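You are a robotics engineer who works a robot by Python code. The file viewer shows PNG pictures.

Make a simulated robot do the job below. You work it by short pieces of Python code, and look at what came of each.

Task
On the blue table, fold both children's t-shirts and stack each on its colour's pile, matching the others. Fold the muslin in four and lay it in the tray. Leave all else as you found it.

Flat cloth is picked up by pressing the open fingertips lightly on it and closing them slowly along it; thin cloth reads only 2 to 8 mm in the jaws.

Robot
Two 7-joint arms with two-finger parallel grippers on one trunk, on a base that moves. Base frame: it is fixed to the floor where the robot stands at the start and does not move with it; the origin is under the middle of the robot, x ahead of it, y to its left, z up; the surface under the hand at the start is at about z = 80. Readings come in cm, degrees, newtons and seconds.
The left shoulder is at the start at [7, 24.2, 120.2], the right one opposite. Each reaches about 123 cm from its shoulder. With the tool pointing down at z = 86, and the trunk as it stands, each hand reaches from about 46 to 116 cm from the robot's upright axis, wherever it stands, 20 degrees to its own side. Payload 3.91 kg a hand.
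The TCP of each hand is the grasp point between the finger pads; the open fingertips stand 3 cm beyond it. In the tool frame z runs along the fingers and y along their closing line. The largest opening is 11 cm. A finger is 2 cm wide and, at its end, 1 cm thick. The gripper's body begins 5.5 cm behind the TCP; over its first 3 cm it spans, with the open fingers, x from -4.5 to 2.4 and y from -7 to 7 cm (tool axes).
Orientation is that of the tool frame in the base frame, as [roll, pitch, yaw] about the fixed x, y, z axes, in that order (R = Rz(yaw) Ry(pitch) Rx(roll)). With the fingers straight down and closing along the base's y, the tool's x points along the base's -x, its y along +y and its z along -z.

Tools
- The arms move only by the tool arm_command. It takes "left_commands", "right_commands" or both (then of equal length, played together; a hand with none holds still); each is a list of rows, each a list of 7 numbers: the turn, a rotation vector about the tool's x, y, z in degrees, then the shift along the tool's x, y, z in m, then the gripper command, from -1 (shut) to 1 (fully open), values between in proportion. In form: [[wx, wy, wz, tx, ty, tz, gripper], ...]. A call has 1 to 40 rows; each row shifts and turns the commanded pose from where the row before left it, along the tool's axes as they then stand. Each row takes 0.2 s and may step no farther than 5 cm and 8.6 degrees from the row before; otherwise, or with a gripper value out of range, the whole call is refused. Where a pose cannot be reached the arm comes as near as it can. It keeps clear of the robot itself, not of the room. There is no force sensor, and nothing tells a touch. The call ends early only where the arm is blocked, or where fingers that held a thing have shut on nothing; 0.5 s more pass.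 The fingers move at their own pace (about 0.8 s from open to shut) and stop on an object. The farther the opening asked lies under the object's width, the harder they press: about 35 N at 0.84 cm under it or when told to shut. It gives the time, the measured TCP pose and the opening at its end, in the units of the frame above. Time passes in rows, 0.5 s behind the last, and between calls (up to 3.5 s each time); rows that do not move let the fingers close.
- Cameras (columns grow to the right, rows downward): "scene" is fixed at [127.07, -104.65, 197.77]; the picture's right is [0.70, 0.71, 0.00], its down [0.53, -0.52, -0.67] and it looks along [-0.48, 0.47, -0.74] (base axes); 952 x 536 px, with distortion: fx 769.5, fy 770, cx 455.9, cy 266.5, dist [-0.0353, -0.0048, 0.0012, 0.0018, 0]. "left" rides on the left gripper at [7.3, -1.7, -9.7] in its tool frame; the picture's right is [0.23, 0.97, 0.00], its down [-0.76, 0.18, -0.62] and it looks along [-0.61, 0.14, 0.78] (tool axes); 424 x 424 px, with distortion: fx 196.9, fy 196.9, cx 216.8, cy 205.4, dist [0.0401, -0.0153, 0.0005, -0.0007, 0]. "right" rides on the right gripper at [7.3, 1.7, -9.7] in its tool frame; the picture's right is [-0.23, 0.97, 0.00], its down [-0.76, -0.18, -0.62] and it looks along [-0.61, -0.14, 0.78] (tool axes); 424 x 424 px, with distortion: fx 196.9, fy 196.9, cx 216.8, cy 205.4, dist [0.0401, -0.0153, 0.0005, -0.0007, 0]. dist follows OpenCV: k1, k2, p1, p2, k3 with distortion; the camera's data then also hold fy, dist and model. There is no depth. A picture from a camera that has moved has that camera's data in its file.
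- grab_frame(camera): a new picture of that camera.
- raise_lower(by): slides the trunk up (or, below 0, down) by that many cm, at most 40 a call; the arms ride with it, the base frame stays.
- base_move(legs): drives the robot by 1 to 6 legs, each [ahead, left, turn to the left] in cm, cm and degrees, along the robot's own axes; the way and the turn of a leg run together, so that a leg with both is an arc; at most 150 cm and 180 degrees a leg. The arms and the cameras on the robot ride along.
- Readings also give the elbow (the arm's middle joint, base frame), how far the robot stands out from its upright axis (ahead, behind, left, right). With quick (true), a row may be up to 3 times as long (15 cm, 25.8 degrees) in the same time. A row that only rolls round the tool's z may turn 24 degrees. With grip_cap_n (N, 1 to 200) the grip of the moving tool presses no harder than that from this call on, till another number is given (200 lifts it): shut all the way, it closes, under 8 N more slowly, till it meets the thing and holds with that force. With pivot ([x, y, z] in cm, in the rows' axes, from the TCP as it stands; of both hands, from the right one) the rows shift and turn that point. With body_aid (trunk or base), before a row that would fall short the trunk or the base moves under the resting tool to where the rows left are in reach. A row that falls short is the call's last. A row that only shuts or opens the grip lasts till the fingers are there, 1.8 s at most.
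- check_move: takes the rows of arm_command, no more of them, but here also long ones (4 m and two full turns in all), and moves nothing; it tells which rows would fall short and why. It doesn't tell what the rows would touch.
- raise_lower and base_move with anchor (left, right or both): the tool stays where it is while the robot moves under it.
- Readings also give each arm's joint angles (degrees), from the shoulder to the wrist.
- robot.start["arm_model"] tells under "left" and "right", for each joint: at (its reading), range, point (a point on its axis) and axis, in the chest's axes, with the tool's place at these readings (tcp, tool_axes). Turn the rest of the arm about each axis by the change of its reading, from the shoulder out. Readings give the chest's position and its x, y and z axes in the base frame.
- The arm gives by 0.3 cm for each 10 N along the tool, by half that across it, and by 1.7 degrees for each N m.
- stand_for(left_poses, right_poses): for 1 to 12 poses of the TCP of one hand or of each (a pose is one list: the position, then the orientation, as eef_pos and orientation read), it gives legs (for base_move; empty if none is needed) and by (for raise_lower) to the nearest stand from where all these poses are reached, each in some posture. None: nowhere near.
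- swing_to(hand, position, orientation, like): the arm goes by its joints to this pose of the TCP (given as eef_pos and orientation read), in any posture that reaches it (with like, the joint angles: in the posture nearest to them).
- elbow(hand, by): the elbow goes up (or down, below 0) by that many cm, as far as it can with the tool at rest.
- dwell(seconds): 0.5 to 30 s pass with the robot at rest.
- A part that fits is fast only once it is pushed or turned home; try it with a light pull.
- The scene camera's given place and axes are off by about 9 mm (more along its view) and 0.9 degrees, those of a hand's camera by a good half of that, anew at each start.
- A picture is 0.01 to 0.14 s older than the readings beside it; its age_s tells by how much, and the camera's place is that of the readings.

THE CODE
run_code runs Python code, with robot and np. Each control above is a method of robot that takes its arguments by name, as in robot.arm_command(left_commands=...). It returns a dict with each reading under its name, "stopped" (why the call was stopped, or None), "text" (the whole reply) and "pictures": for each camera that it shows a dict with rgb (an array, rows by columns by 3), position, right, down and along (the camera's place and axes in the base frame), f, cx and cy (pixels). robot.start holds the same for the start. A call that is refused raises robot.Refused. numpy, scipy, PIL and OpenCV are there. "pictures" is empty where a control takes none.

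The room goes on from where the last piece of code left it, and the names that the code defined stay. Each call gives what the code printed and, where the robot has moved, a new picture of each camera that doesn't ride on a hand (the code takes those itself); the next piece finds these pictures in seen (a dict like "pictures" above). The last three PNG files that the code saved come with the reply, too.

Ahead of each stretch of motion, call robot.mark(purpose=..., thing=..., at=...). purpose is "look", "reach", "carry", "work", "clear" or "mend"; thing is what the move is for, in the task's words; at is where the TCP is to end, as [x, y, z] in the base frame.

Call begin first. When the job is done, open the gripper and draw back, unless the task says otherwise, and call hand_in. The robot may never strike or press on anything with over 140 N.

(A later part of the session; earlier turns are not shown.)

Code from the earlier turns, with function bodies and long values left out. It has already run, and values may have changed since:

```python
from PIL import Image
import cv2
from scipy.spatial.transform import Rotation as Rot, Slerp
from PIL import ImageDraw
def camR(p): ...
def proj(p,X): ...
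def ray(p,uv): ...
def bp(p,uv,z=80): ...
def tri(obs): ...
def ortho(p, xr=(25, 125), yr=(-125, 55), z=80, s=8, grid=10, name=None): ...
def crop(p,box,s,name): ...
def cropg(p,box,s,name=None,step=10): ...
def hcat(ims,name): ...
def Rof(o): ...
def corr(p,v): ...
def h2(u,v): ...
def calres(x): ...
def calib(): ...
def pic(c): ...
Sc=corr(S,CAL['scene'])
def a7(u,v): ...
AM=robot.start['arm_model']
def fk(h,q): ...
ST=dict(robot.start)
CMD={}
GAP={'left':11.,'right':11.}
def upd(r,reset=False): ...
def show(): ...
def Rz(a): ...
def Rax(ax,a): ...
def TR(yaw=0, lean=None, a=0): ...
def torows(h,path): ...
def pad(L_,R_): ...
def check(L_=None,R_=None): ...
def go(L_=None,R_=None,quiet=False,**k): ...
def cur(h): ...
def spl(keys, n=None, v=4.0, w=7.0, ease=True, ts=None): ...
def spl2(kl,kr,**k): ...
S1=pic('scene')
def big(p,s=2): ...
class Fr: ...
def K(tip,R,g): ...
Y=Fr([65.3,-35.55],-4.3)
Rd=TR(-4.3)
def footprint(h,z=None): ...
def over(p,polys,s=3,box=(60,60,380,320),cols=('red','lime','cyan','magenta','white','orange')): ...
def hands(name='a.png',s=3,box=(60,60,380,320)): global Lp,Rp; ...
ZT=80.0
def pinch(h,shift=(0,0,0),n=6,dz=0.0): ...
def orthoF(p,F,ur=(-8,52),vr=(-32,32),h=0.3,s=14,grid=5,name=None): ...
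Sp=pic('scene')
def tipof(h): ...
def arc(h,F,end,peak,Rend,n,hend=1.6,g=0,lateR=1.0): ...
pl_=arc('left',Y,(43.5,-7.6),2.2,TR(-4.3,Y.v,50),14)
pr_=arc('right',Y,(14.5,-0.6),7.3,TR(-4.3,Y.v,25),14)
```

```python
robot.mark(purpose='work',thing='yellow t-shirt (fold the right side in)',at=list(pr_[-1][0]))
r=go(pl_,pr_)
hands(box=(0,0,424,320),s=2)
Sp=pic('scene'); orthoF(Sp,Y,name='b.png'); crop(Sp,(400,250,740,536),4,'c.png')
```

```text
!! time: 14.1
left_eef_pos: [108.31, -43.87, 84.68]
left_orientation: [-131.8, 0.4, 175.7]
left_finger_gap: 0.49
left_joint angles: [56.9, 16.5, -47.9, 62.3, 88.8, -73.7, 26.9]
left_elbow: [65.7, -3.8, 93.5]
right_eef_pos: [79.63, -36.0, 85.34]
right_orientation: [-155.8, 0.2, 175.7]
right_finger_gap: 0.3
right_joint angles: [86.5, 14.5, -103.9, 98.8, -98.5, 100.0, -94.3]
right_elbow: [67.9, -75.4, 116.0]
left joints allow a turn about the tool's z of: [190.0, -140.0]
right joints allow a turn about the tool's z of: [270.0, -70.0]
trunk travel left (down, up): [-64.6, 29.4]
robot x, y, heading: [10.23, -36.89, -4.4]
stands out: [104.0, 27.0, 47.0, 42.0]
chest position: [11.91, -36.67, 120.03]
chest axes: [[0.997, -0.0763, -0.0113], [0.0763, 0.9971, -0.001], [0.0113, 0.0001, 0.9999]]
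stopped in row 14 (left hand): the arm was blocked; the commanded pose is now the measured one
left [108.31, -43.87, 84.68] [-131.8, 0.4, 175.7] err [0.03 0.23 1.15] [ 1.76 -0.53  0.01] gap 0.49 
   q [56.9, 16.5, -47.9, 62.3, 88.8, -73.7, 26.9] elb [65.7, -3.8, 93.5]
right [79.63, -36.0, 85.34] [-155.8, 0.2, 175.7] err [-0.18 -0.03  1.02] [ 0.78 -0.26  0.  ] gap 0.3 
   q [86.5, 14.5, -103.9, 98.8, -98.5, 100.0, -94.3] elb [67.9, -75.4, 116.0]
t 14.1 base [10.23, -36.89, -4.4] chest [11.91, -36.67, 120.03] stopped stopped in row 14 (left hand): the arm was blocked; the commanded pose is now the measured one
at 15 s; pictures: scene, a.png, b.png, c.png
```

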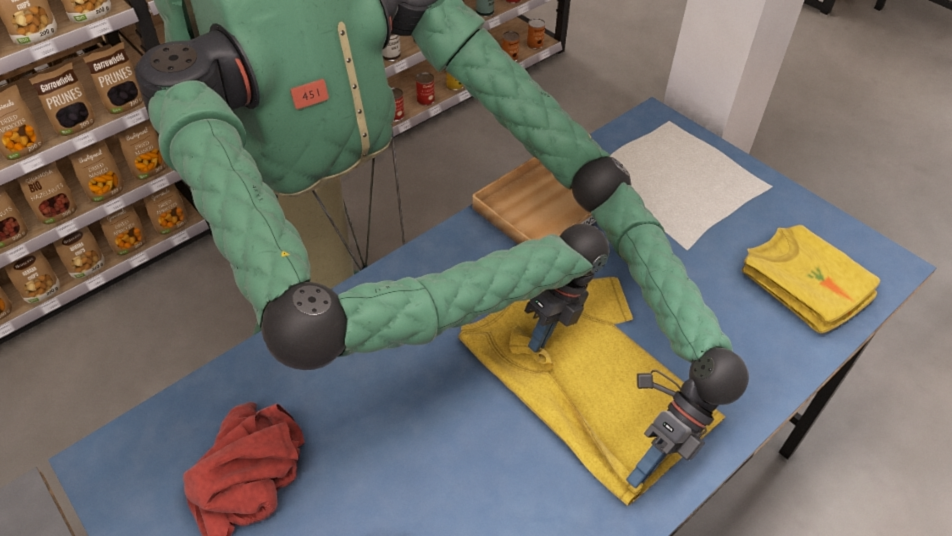

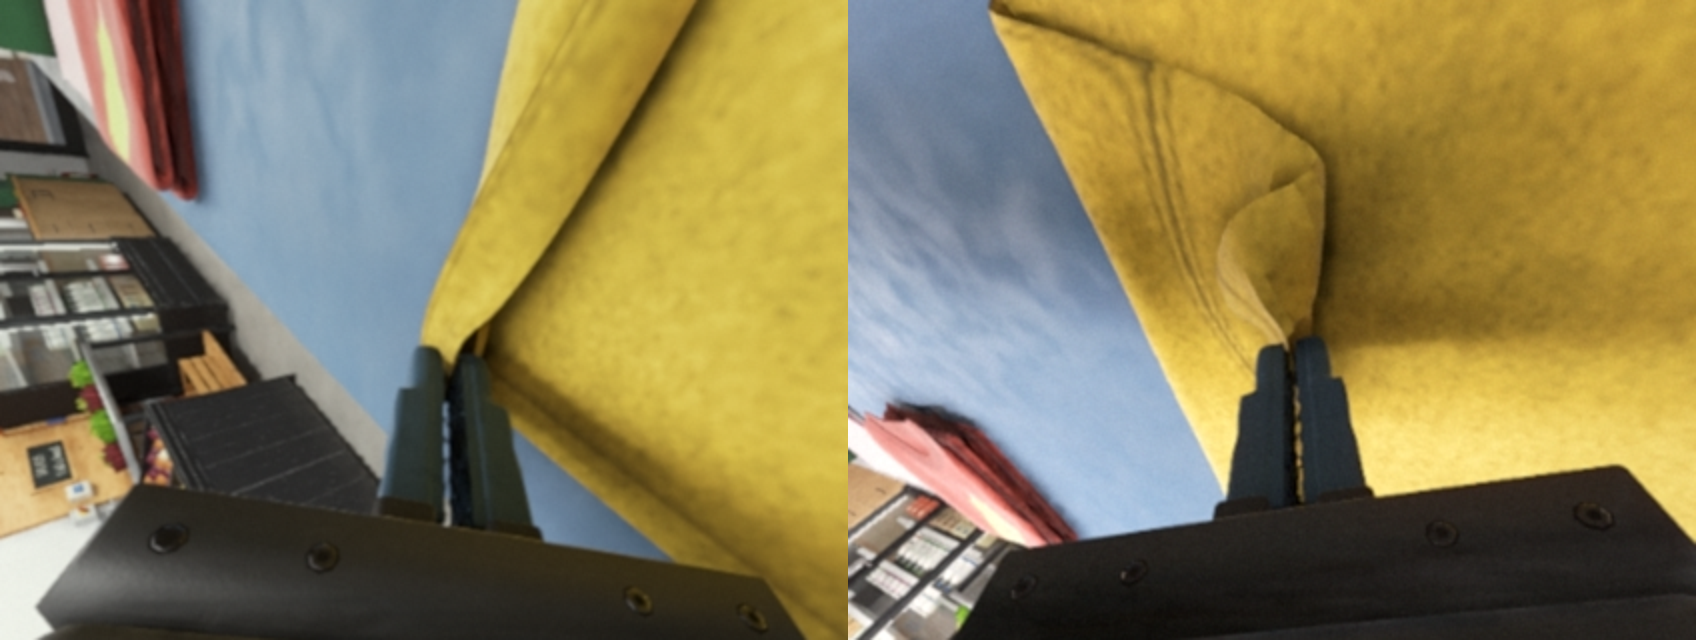

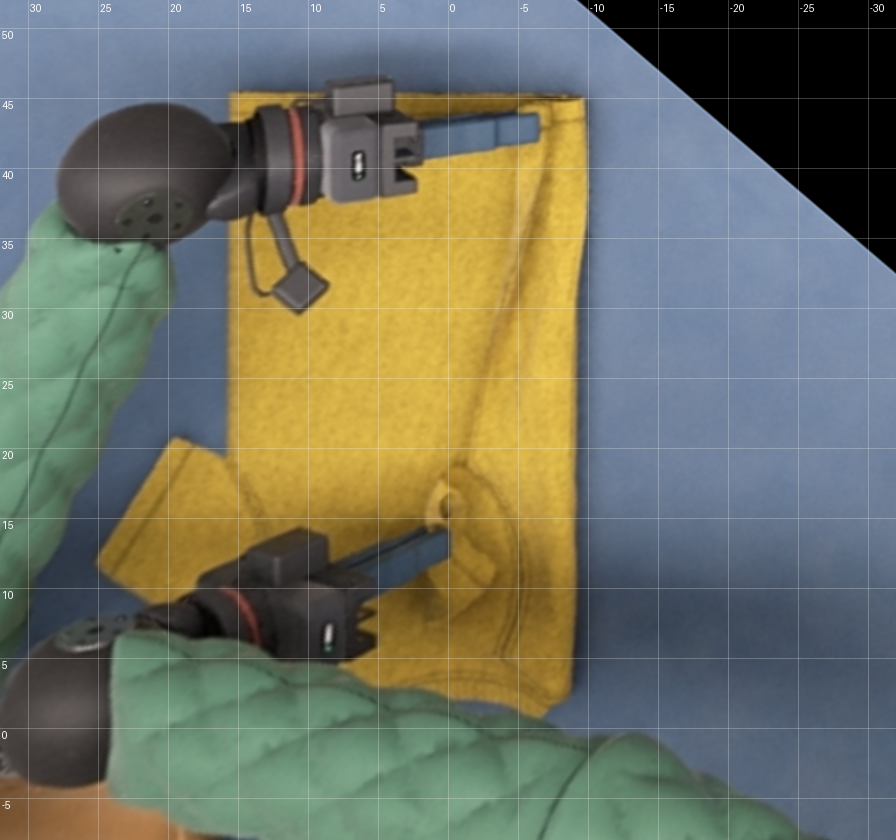

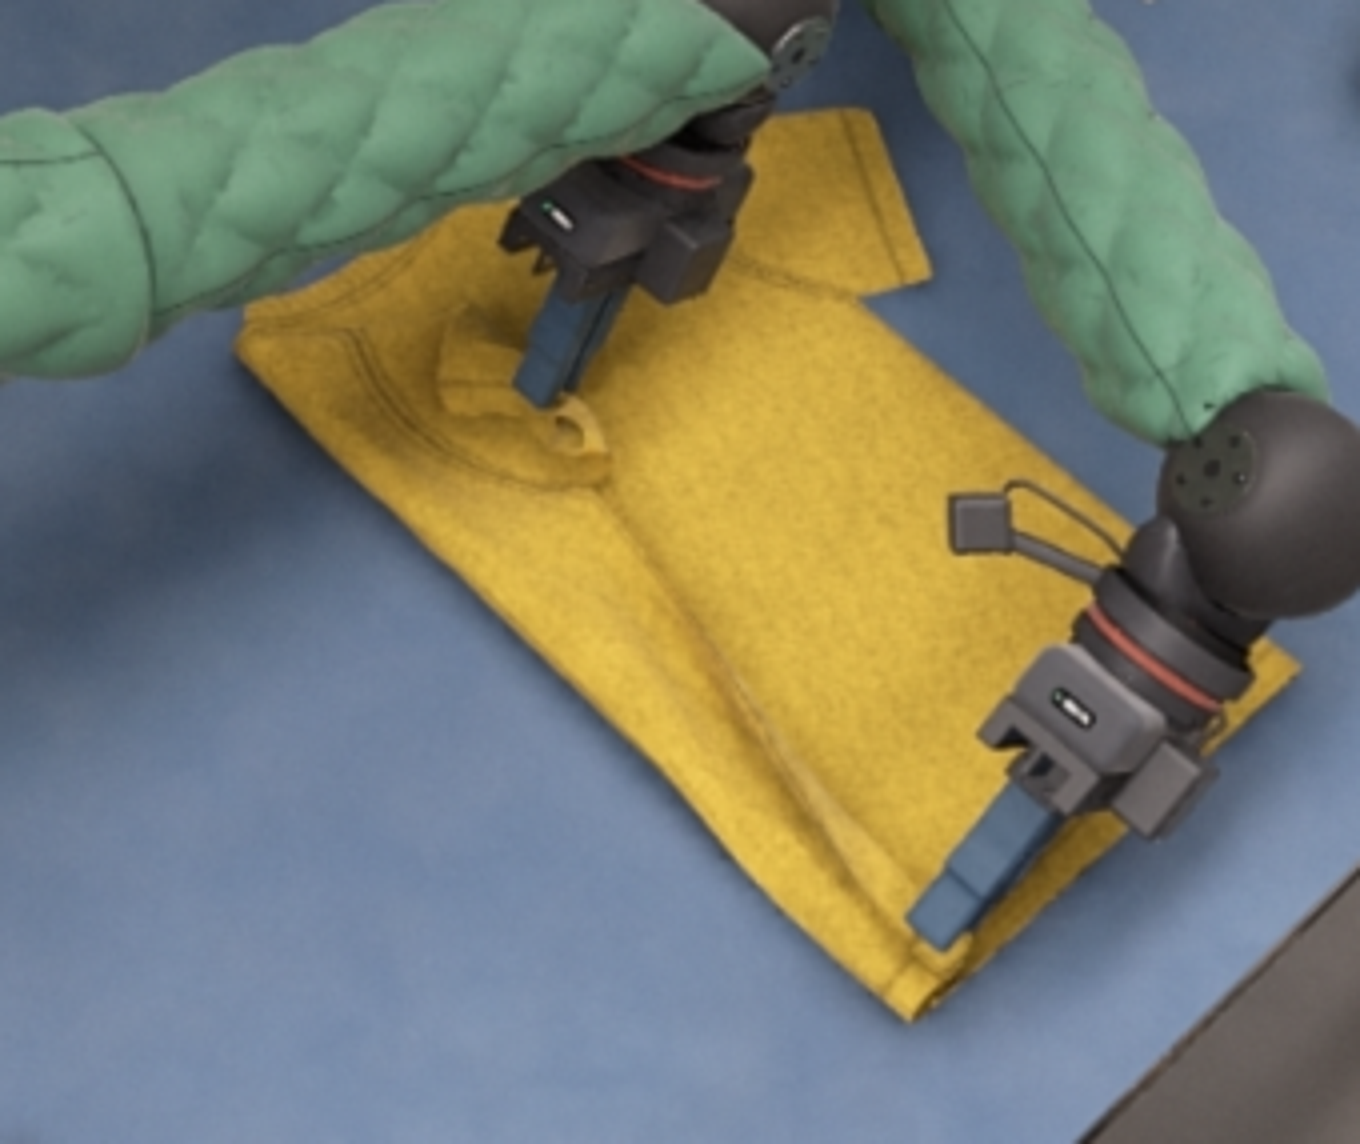

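```python
hcat([cropg(Sc,(460,130,660,290),5),cropg(Sp,(460,130,660,290),5)],'a.png')
def chestT():
    A=np.array(ST['chest axes']).T; return np.array(ST['chest position']),A
c,A=chestT()
for h in GAP:
    p,R,pts=fk(h,ST[h+'_joint angles']); print(h,c+A@p,ST[h+'_eef_pos'],(c+pts@A.T))
```

```text
left [107.52 -43.61  85.65] [108.31, -43.87, 84.68] [[ 19.03 -21.19 120.03]
 [ 19.69 -12.54 119.99]
 [ 33.01  -8.99 111.45]
 [ 65.91  -3.45  93.17]
 [ 80.77 -10.4   93.1 ]
 [108.38 -29.44  98.26]
 [108.13 -33.54  94.61]]
right [ 78.94 -35.71  85.98] [79.63, -36.0, 85.34] [[ 16.66 -52.27 120.16]
 [ 15.99 -60.9  120.2 ]
 [ 31.32 -66.16 119.21]
 [ 68.17 -74.99 115.97]
 [ 74.21 -60.37 111.65]
 [ 79.3  -27.86 103.29]
 [ 79.2  -30.14  98.28]]
at 15 s; pictures: a.png
```

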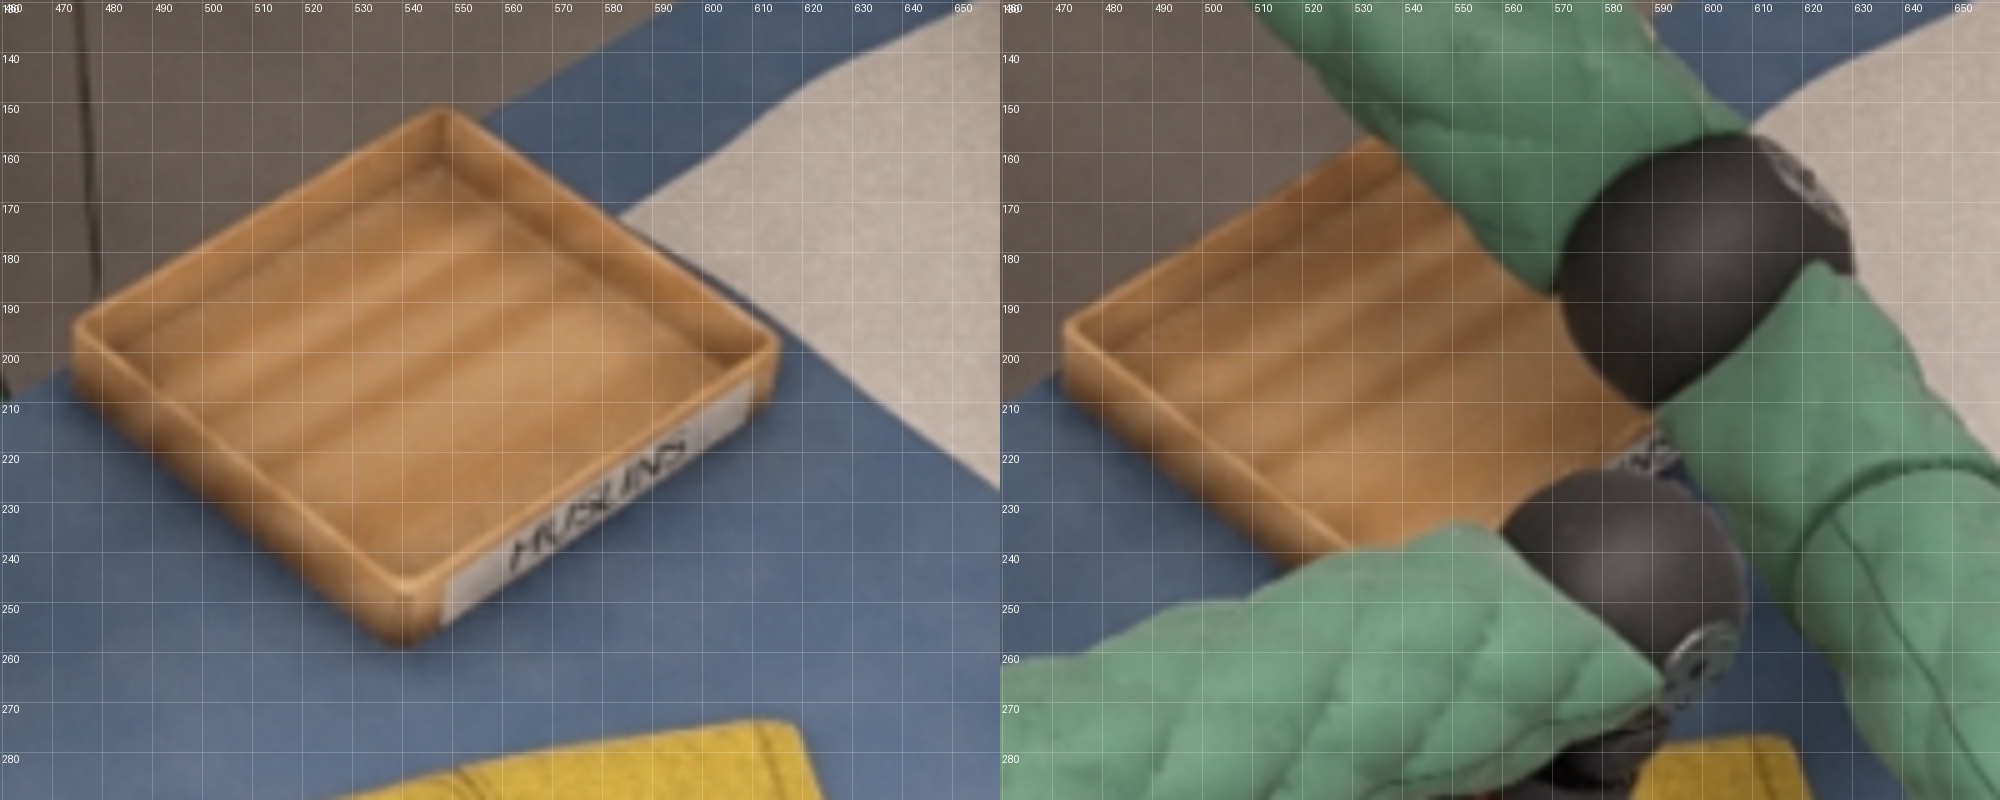

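```python
def fkJ(h,q):
    m=AM[h]; Rm=np.eye(3); t=np.zeros(3); pts=[];ax=[]
    for i in range(7):
        a=np.array(m['axis'][i]);a=a/np.linalg.norm(a);p=np.array(m['point'][i])
        pts.append(Rm@p+t); ax.append(Rm@a)
        R=cv2.Rodrigues(a*np.radians(q[i]-m['at'][i]))[0]
        t=Rm@(p-R@p)+t; Rm=Rm@R
    tcp=Rm@np.array(m['tcp'])+t; pts=np.array(pts);ax=np.array(ax)
    return tcp,Rm@np.array(m['tool_axes']).T,pts,np.vstack([np.cross(ax,tcp-pts).T/100,ax.T])
def track(h,q,path,ch=None,W=np.ones(7),sub=2):
    c,A=ch or chestT(); q=np.array(q,float); out=[]; rg=np.array(AM[h]['range'])
    for p,R,g in path:
        pc=A.T@(np.array(p)-c); Rc_=A.T@R
        for it in range(4):
            t,Rt,pts,J=fkJ(h,q)
            e=np.r_[(pc-t)/100,Rot.from_matrix(Rc_@Rt.T).as_rotvec()]
            Wi=np.diag(1/W); dq=Wi@J.T@np.linalg.solve(J@Wi@J.T+1e-5*np.eye(6),e)
            q=q+np.degrees(dq)
        t,Rt,pts,J=fkJ(h,q); out.append((q.copy(),c+pts@A.T,np.array(p),R))
    return out
data=[('left',[62.9,17.4,-48.0,83.4,56.7,-115.8,48.2],[70.5,3.3,-67.2,52.6,61.1,-93.8,44.5]),
('right',[38.4,74.7,-32.8,125.3,-96.5,102.0,-136.5],[56.9,42.7,-66.1,113.6,-112.5,98.8,-116.0]),
('left',[69.8,4.5,-68.3,52.5,61.6,-92.1,43.6],[56.9,16.5,-47.9,62.3,88.8,-73.7,26.9]),
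('right',[56.4,40.8,-67.6,112.3,-114.1,98.2,-115.2],[86.5,14.5,-103.9,98.8,-98.5,100.0,-94.3])]
I_=(np.zeros(3),np.eye(3))
for h,qa,qb in data:
    a=fkJ(h,qa);b=fkJ(h,qb)
    path=spl([(a[0],a[1],0),(b[0],b[1],0)],n=15)
    o_=track(h,qa,path,I_)
    print(h,o_[-1][0],qb,o_[-1][1][3],b[2][3])
```

```text
left [ 65.57   0.58 -55.03  52.6   48.94 -98.79  40.99] [70.5, 3.3, -67.2, 52.6, 61.1, -93.8, 44.5] [ 56.24  22.08 -19.93] [ 57.63  24.28 -16.21]
right [  46.03   37.7   -51.92  113.6  -119.64  108.15 -120.7 ] [56.9, 42.7, -66.1, 113.6, -112.5, 98.8, -116.0] [ 39.86 -54.7  -28.69] [ 42.16 -58.1  -21.06]
left [ 55.61  15.31 -44.55  62.3   85.91 -75.55  26.81] [56.9, 16.5, -47.9, 62.3, 88.8, -73.7, 26.9] [ 51.27  36.32 -27.25] [ 51.61  37.27 -26.24]
right [  65.44   15.04  -79.14   98.79 -118.64  120.83 -101.72] [86.5, 14.5, -103.9, 98.8, -98.5, 100.0, -94.3] [ 54.77 -34.43 -20.79] [ 59.06 -33.91  -3.43]
at 15 s; pictures: none, as the robot has not moved
```

```python
robot.mark(purpose='clear',thing='yellow t-shirt (let go of the right side)',at=[108,-36,90])
r=robot.elbow(hand='left',by=9); upd(r); show()
def release(h,d,g=3.0,slide=5,up=5,n=8,low=None,Rend=None):
    p,R,_=cur(h); t=tipof(h); d=np.array(d,float)
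    if low is not None: t=np.r_[t[:2],ZT+low]
    yv=R[:,1]*np.sign(R[2,1]) if abs(R[2,1])>.1 else np.zeros(3)
    t1=t+yv*(g-.4)/2*.8
    out=[K((t+t1)/2,R,g*.6),K(t1,R,g),K(t1,R,g)]
    out+=spl([K(t1,R,g),K(t1+d*slide,R,g),K(t1+d*(slide+2)+[0,0,up],R if Rend is None else Rend,g)],n=n)
    return out
pl_=release('left',Y.v,low=2.0,Rend=TR(-4.3,Y.v,30)); pr_=release('right',Y.v,low=2.0,slide=4,Rend=TR(-4.3,Y.v,5))
def segd(a,b,c,d,n=12):
    s=np.linspace(0,1,n)[:,None]; A=a+s*(b-a);B=c+s*(d-c); return np.linalg.norm(A[:,None]-B[None],axis=2).min()
def caps(o):
    q,pts,p,R=o
    return [(pts[1],pts[3],6.5),(pts[3],pts[5],5.5),(pts[5],p-8*R[:,2],5.0),(p-7*R[:,2]-5*R[:,1],p-7*R[:,2]+5*R[:,1],3.2),(p+9*R[:,0]-11*R[:,2],p+3*R[:,0]-13*R[:,2],2.5),(p-5*R[:,2],p+2*R[:,2],2)]
def track2(h,q,path,ch=None):
    c,A=ch or chestT(); q=np.array(q,float); out=[]; rg=np.array(AM[h]['range'],float); lo=rg[:,0]+[10,8,10,0,10,15,5]; hi=rg[:,1]-[10,8,10,0,10,15,5]
    for p,R,g in path:
        pc=A.T@(np.array(p)-c); Rc_=A.T@R
        for it in range(6):
            t,Rt,pts,J=fkJ(h,q)
            e=np.r_[(pc-t)/100,Rot.from_matrix(Rc_@Rt.T).as_rotvec()]
            dq=np.degrees(J.T@np.linalg.solve(J@J.T+1e-5*np.eye(6),e))
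            if it in(2,3):
                nv=np.linalg.svd(J)[2][-1]; ex=np.clip(q,lo,hi)-q; m=ex!=0
                if m.any(): dq+=nv*np.clip((nv[m]@ex[m])/(nv[m]@nv[m]+.01),-5,5)
            q=q+dq
        t,Rt,pts,J=fkJ(h,q); out.append((q.copy(),c+pts@A.T,np.array(p),R,np.linalg.norm(pc-t)))
    return out
def sim(L_=None,R_=None,ch=None,ql=None,qr=None,every=3):
    L_,R_=pad(L_ or [cur('left')],R_ or [cur('right')])
    a=track2('left',ST['left_joint angles'] if ql is None else ql,L_,ch); b=track2('right',ST['right_joint angles'] if qr is None else qr,R_,ch)
    cl=[]
    for x,y in zip(a,b):
        cl.append(min((segd(c1[0],c1[1],c2[0],c2[1])-c1[2]-c2[2],i,j) for i,c1 in enumerate(caps(x[:4])) for j,c2 in enumerate(caps(y[:4]))))
    i=int(np.argmin([c[0] for c in cl])); print('min clearance %.1f (parts %d,%d) at row %d'%(*cl[i],i))
    for nm,o in(('L',a),('R',b)):
        z=[x[1][3][2] for x in o]; Q=np.array([x[0] for x in o])
        print(nm,'elbow min z %.1f at'%min(z),o[int(np.argmin(z))][1][3],'end',o[-1][1][3],'miss %.1f'%max(x[4] for x in o),'\n   qmin',Q.min(0).round(),'qmax',Q.max(0).round(),'qend',Q[-1].round())
    return a,b
_=sim(pl_,pr_); check(pl_,pr_)
```

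```text
left [108.3, -43.87, 84.65] [-131.7, 0.3, 175.8] err [-0.01  0.   -0.03] [-0.09  0.11  0.1 ] gap 0.49 
   q [69.3, 22.9, -75.5, 62.4, 112.8, -59.6, 24.1] elb [68.8, 1.0, 102.9]
right [79.69, -36.0, 85.21] [-155.8, 0.1, 175.7] err [ 0.06  0.   -0.13] [0.01 0.1  0.  ] gap 0.3 
   q [86.5, 14.5, -103.9, 98.8, -98.5, 100.0, -94.3] elb [67.9, -75.4, 115.9]
t 16.2 base [10.22, -36.9, -4.4] chest [11.97, -36.65, 120.0] stopped None
min clearance 5.4 (parts 1,1) at row 4
L elbow min z 102.1 at [ 69.44  -0.19 102.13] end [ 70.82   2.81 110.19] miss 0.0 
   qmin [ 69.  21. -84.  59. 104. -69.  21.] qmax [ 79.  25. -75.  64. 114. -60.  34.] qend [ 79.  25. -84.  64. 104. -69.  34.]
R elbow min z 114.6 at [ 68.06 -75.16 114.63] end [ 67.12 -78.31 114.95] miss 0.0 
   qmin [  85.   12. -104.   96.  -99.   89.  -96.] qmax [ 86.  18. -95. 101. -97. 100. -95.] qend [ 85.  18. -95. 101. -97.  89. -96.]
left 11 rows; max step 0.026 4.1
right 11 rows; max step 0.024 4.0
every row is in reach
at 17 s; pictures: scene
```

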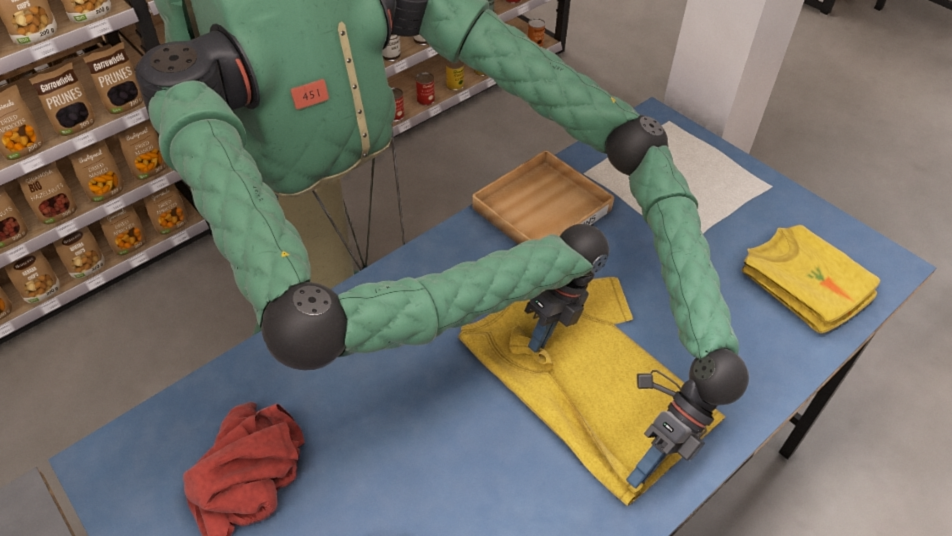

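```python
r=go(pl_,pr_)
hands(box=(0,0,424,320),s=2)
Sp=pic('scene'); orthoF(Sp,Y,name='b.png'); crop(Sp,(400,250,740,536),4,'c.png')
```

```text
left [108.74, -38.4, 90.32] [-149.8, 0.0, 175.8] err [ 0.   -0.08 -0.05] [-0.2   0.01  0.1 ] gap 2.98 
   q [78.4, 26.0, -82.7, 66.7, 103.4, -68.6, 35.3] elb [70.1, 3.5, 110.5]
right [79.96, -32.02, 90.22] [-175.0, -0.3, 175.7] err [ 0.02 -0.09 -0.19] [ 0.02  0.3  -0.  ] gap 3.0 
   q [85.0, 18.2, -95.1, 102.3, -96.9, 89.4, -95.5] elb [66.8, -78.7, 115.2]
t 19.9 base [10.22, -36.9, -4.4] chest [11.97, -36.66, 120.0] stopped None
at 20 s; pictures: scene, a.png, b.png, c.png
```

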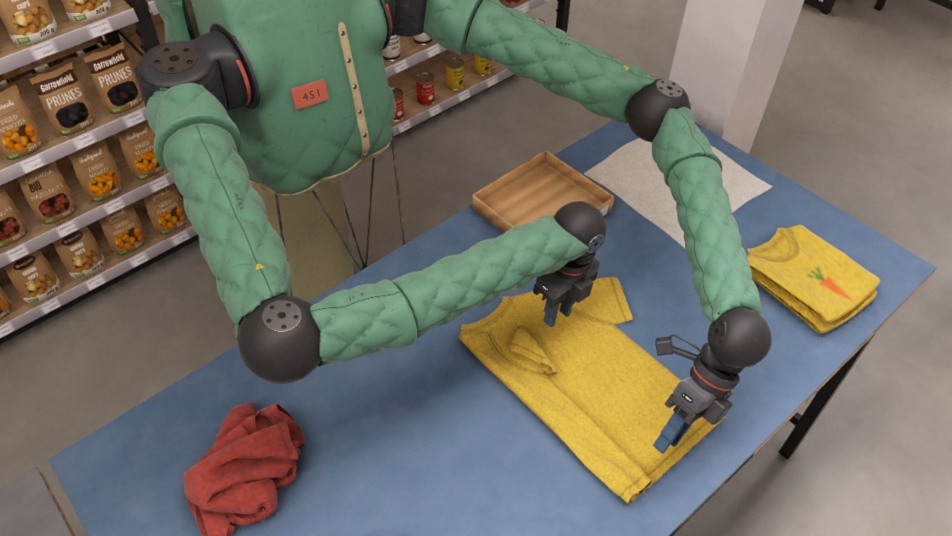

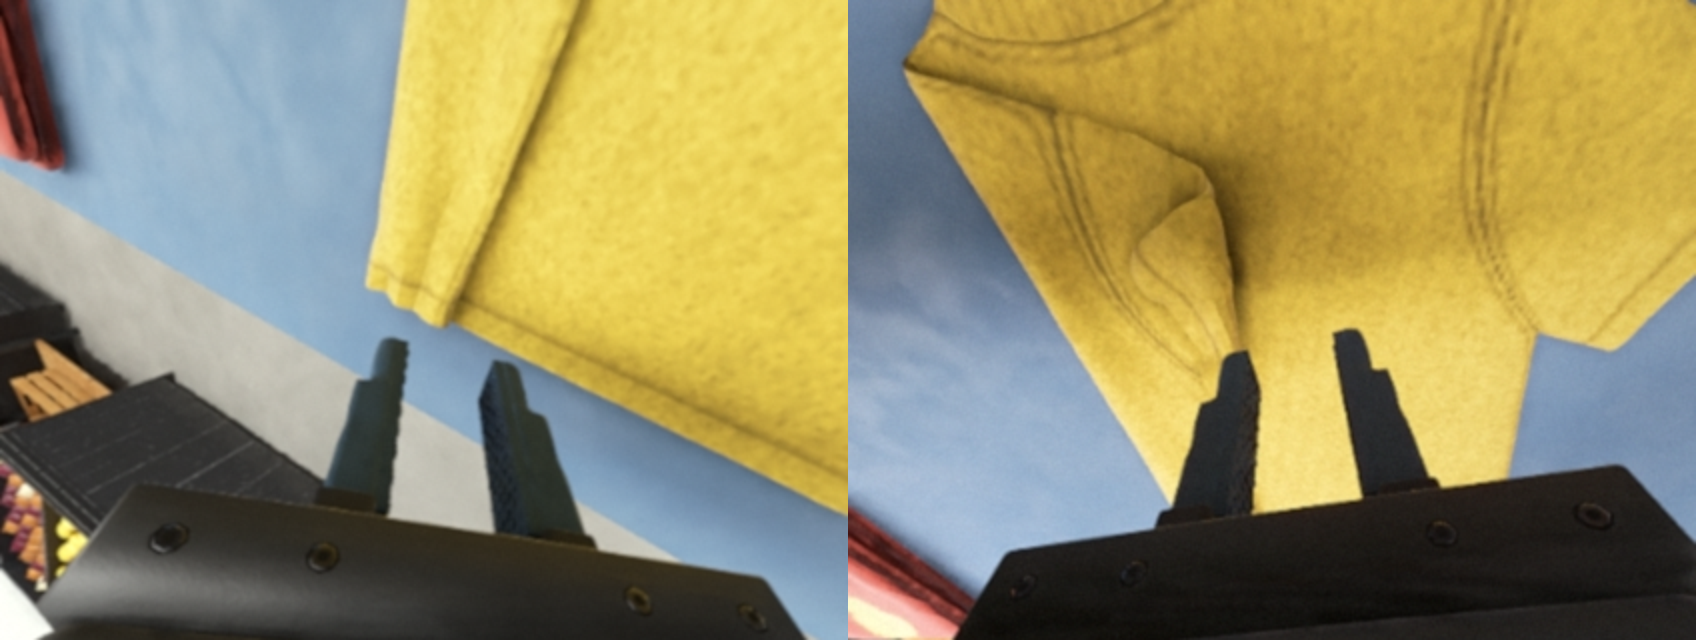

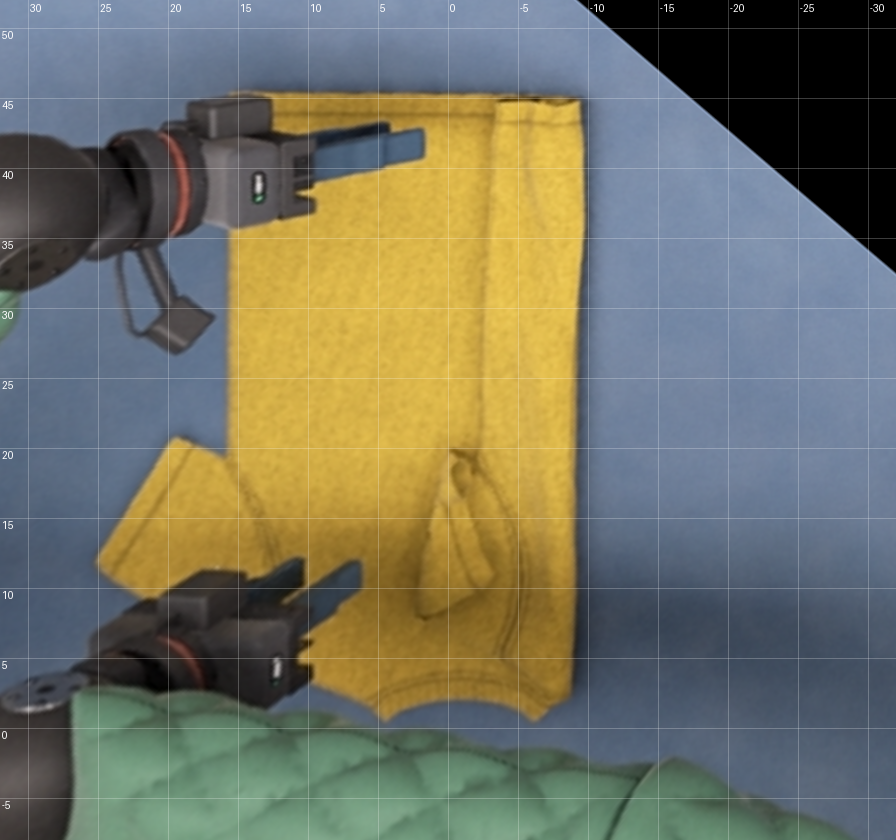

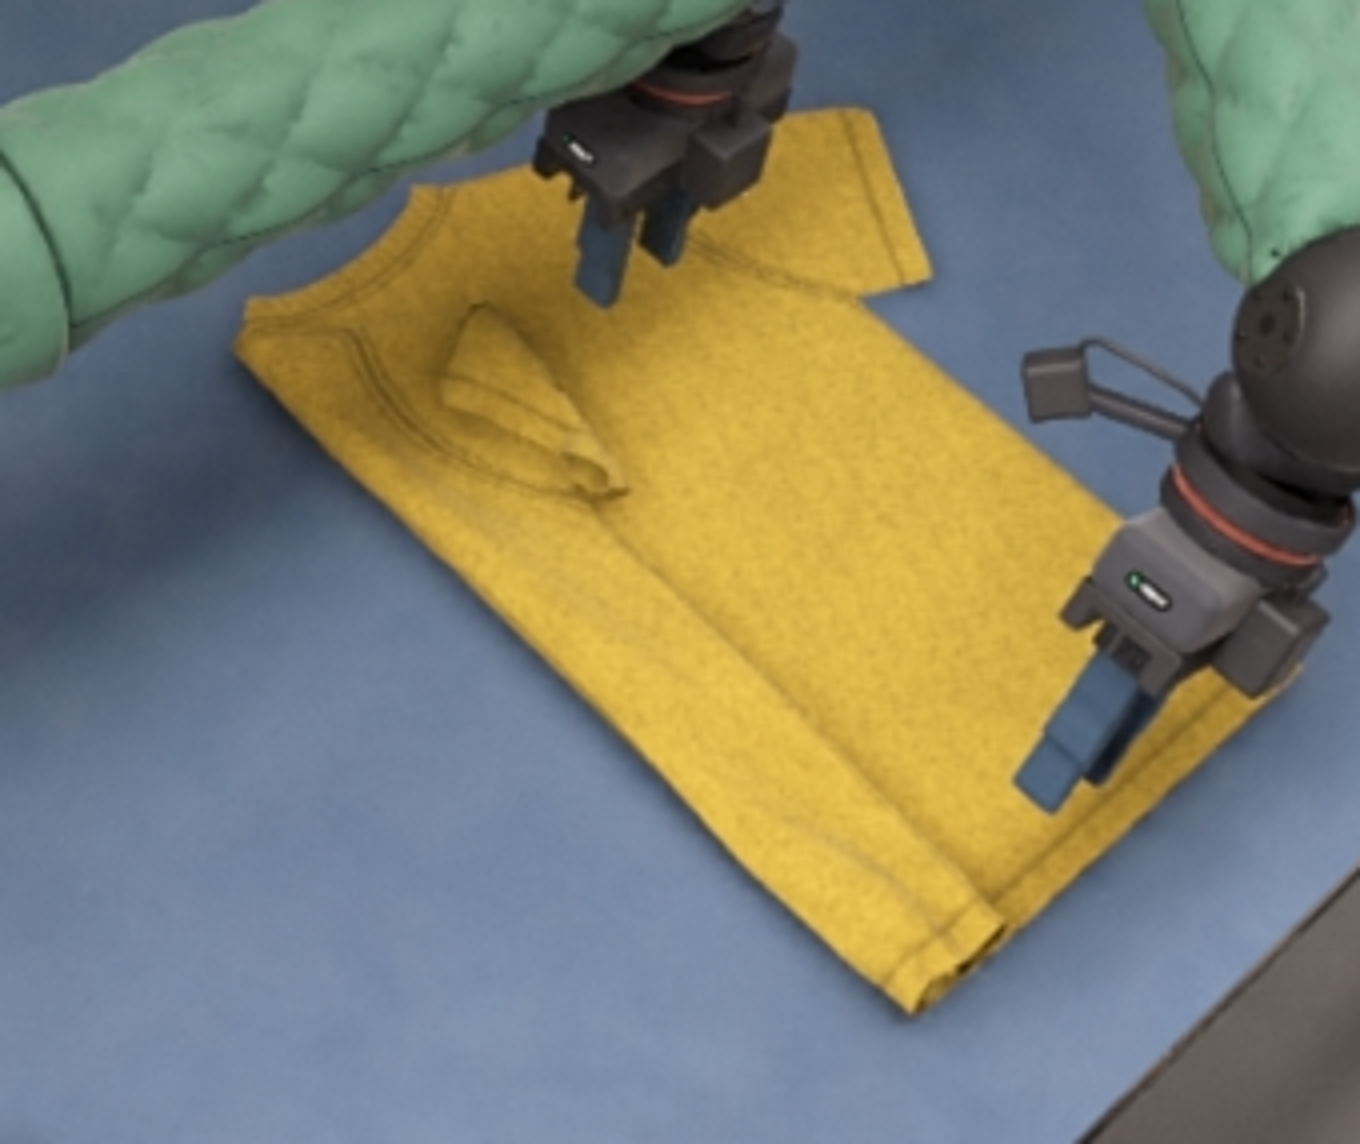

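```python
kl=[cur('left'),K(Y(38,16,10),TR(-4.3,Y.v,15),3.2),K(Y(22,23,8),Rd,3.5),K(Y(12.2,22.3,2.5),Rd,3.5)]
kr=[cur('right'),K(Y(20,-1,9),Rd,3.3),K(Y(36,4,7.5),Rd,4),K(Y(43.8,13.2,2.5),Rd,4)]
pl_,pr_=spl2(kl,kr)
def down(P_,dz,n=3):
    p,R,g=P_[-1]; fs={2:[.65,1],3:[.5,.85,1],4:[.4,.72,.92,1]}[n]
    return P_+[(p-np.array([0,0,dz*f]),R,g) for f in fs]
pl_=down(pl_,2.65);pr_=down(pr_,2.65)
a,b=sim(pl_,pr_); check(pl_,pr_)
```

```text
min clearance 3.4 (parts 3,3) at row 7
L elbow min z 110.1 at [ 70.64   3.32 110.08] end [ 55.15  28.05 113.79] miss 0.0 
   qmin [ 78.  25. -99.  65.  78. -82.  34.] qmax [ 86.  57. -83. 116. 103. -70.  60.] qend [ 81.  57. -99. 115.  78. -77.  60.]
R elbow min z 110.3 at [ 68.74 -52.76 110.34] end [ 68.74 -52.76 110.34] miss 0.0 
   qmin [  80.   -9.  -95.   32.  -97.   81. -138.] qmax [ 85.  24. -92. 102. -94.  89. -97.] qend [  80.   -9.  -93.   32.  -95.   81. -138.]
left 18 rows; max step 0.043 3.2
right 18 rows; max step 0.034 1.9
every row is in reach
at 20 s; pictures: scene
```

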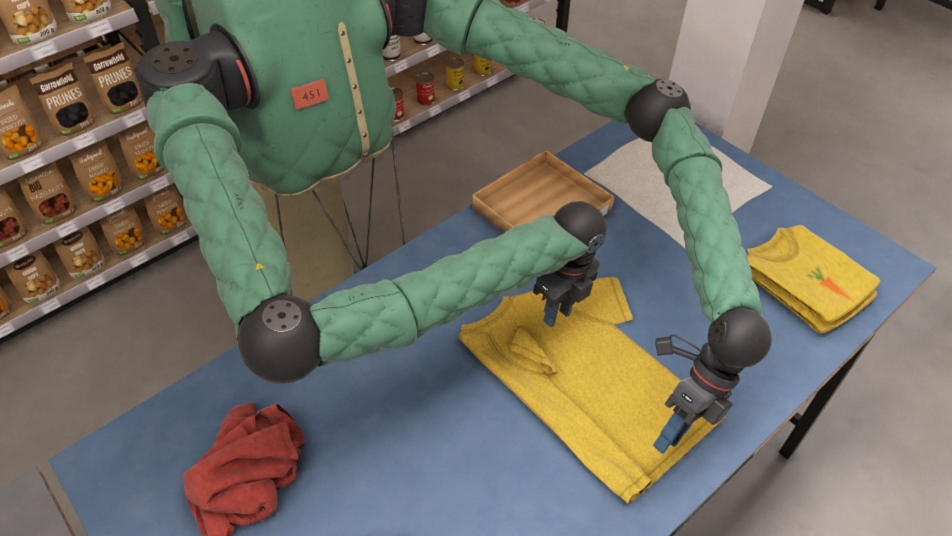

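```python
kl=[cur('left'),K(Y(38,17,10),TR(-4.3,Y.v,15),3.2),K(Y(22,24,8),Rd,3.5),K(Y(12.2,22.3,2.5),Rd,3.5)]
kr=[cur('right'),K(Y(20,-3,9),Rd,3.3),K(Y(36,2,7.5),Rd,4),K(Y(43.8,13.2,2.5),Rd,4)]
pl_,pr_=spl2(kl,kr); pl_=down(pl_,2.65);pr_=down(pr_,2.65)
def arcK(k0,t1,peak,Rend,n,g=0,lateR=1.0):
    t0=k0[0]+3*k0[1][:,2]; sl=Slerp([0,1],Rot.from_matrix([k0[1],Rend])); out=[]
    for i in range(1,n+1):
        s=i/n; s=s-np.sin(2*np.pi*s)/(2*np.pi)*.6
        a=np.pi*s; f=(1-np.cos(a))/2
        out.append(K(t0+(t1-t0)*f+[0,0,peak*np.sin(a)],sl(s**lateR).as_matrix(),g))
    return out
al=arcK(K(Y(12.2,20.7,0),Rd,0),Y(12.2,-1,2.3),8,TR(-4.3,-Y.v,35),14,lateR=1.5)
ar=arcK(K(Y(43.8,11.4,0),Rd,0),Y(43.8,7.5,2.0),2.2,TR(-4.3,-Y.v,50),14)
a,b=sim(pl_,pr_); a,b=sim(al,ar,ql=a[-1][0],qr=b[-1][0])
```

```text
min clearance 6.2 (parts 3,3) at row 7
L elbow min z 110.1 at [ 70.63   3.35 110.08] end [ 55.13  28.06 113.71] miss 0.0 
   qmin [ 78.  25. -99.  65.  78. -82.  34.] qmax [ 86.  57. -83. 116. 103. -70.  60.] qend [ 81.  57. -99. 115.  78. -77.  60.]
R elbow min z 110.4 at [ 68.74 -52.76 110.35] end [ 68.74 -52.76 110.35] miss 0.0 
   qmin [  80.   -9.  -95.   32.  -97.   81. -138.] qmax [ 85.  26. -92. 102. -94.  89. -97.] qend [  80.   -9.  -93.   32.  -94.   81. -138.]
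min clearance 3.3 (parts 1,1) at row 13
L elbow min z 113.9 at [ 56.15  27.18 113.88] end [ 73.38  -4.8  121.51] miss 0.0 
   qmin [  81.   16. -116.  103.   78. -100.   62.] qmax [ 94.  55. -98. 117.  86. -78.  87.] qend [  94.   16. -116.  103.   86. -100.   87.]
R elbow min z 99.5 at [ 64.77 -72.69  99.53] end [ 64.77 -72.69  99.53] miss 0.0 
   qmin [  66.   -5.  -92.   37.  -94.   61. -155.] qmax [  80.   12.  -68.   54.  -74.   80. -137.] qend [  66.   12.  -68.   54.  -74.   61. -155.]
at 20 s; pictures: none, as the robot has not moved
```

```python
robot.mark(purpose='reach',thing='yellow t-shirt (left sleeve and left hem corner)',at=list(pl_[-1][0]))
r=go(pl_,pr_); hands()
```

```text
left [79.06, -14.4, 83.23] [179.8, 0.1, 175.8] err [-0.08 -0.17  0.38] [ 0.19 -0.11  0.1 ] gap 3.29 
   q [81.5, 57.1, -99.4, 116.5, 77.5, -77.5, 61.3] elb [54.6, 27.8, 114.6]
right [109.99, -25.76, 83.16] [-179.7, 0.1, 175.8] err [ 0.02 -0.09  0.31] [-0.31 -0.08  0.1 ] gap 3.8 
   q [80.3, -7.6, -92.8, 35.8, -94.9, 81.0, -136.2] elb [68.7, -54.6, 110.9]
t 23.8 base [10.22, -36.89, -4.4] chest [11.63, -36.3, 119.95] stopped None
at 24 s; pictures: scene, a.png
```

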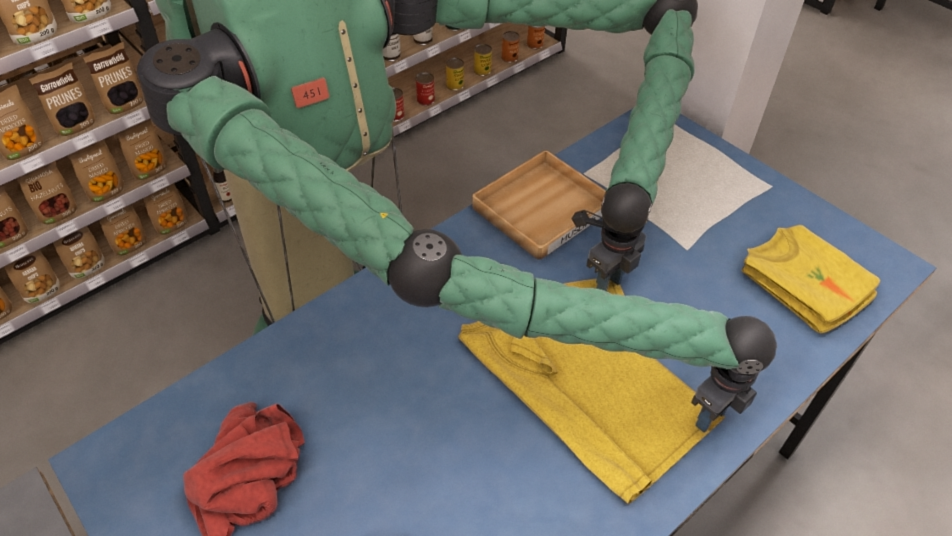

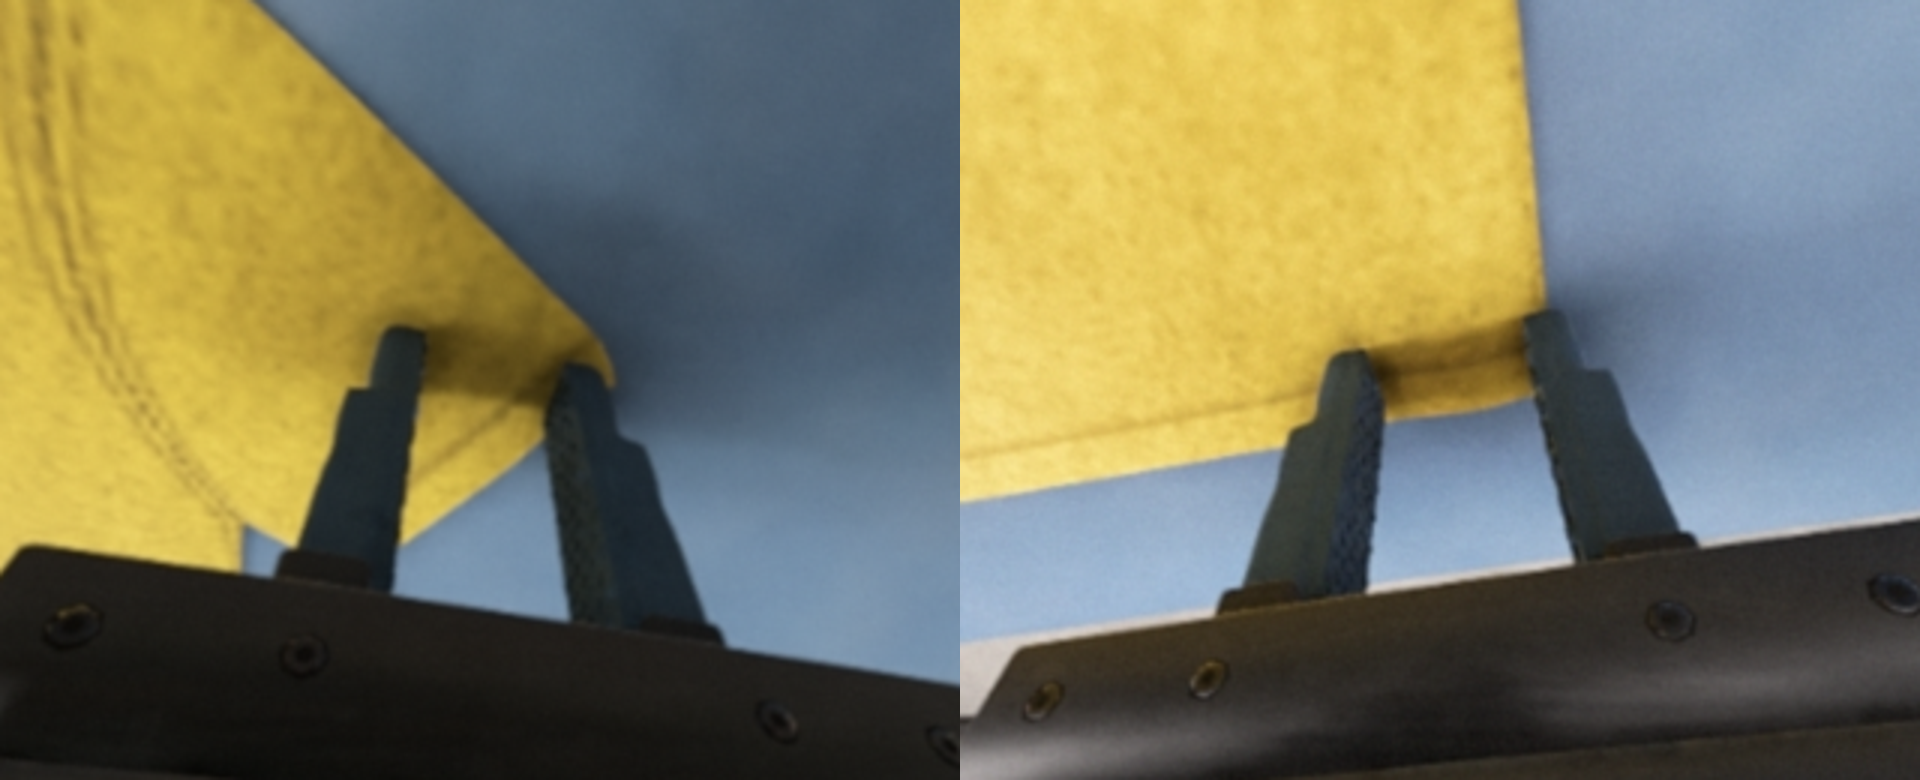

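```python
r=go(pinch('left',-1.6*Y.v,n=5),pinch('right',-1.8*Y.v,n=5)); hands()
Sp=pic('scene'); orthoF(Sp,Y,name='b.png'); print(Y.inv(tipof('left')),Y.inv(tipof('right')))
```

```text
left [79.02, -15.85, 83.22] [-180.0, 0.1, 175.8] err [ 0.   -0.03  0.37] [-0.01 -0.1   0.1 ] gap 0.44 
   q [81.2, 55.8, -99.0, 116.4, 77.4, -77.7, 62.6] elb [55.5, 27.0, 114.3]
right [109.89, -27.34, 83.18] [179.9, -0.1, 175.6] err [0.06 0.13 0.33] [ 0.11  0.09 -0.1 ] gap 0.55 
   q [80.4, -5.4, -92.6, 38.6, -94.7, 80.9, -135.4] elb [68.9, -56.7, 110.9]
t 25.4 base [10.22, -36.9, -4.4] chest [11.61, -36.28, 119.9] stopped None
[12.2 20.7] [43.8 11.4]
at 25 s; pictures: scene, a.png, b.png
```

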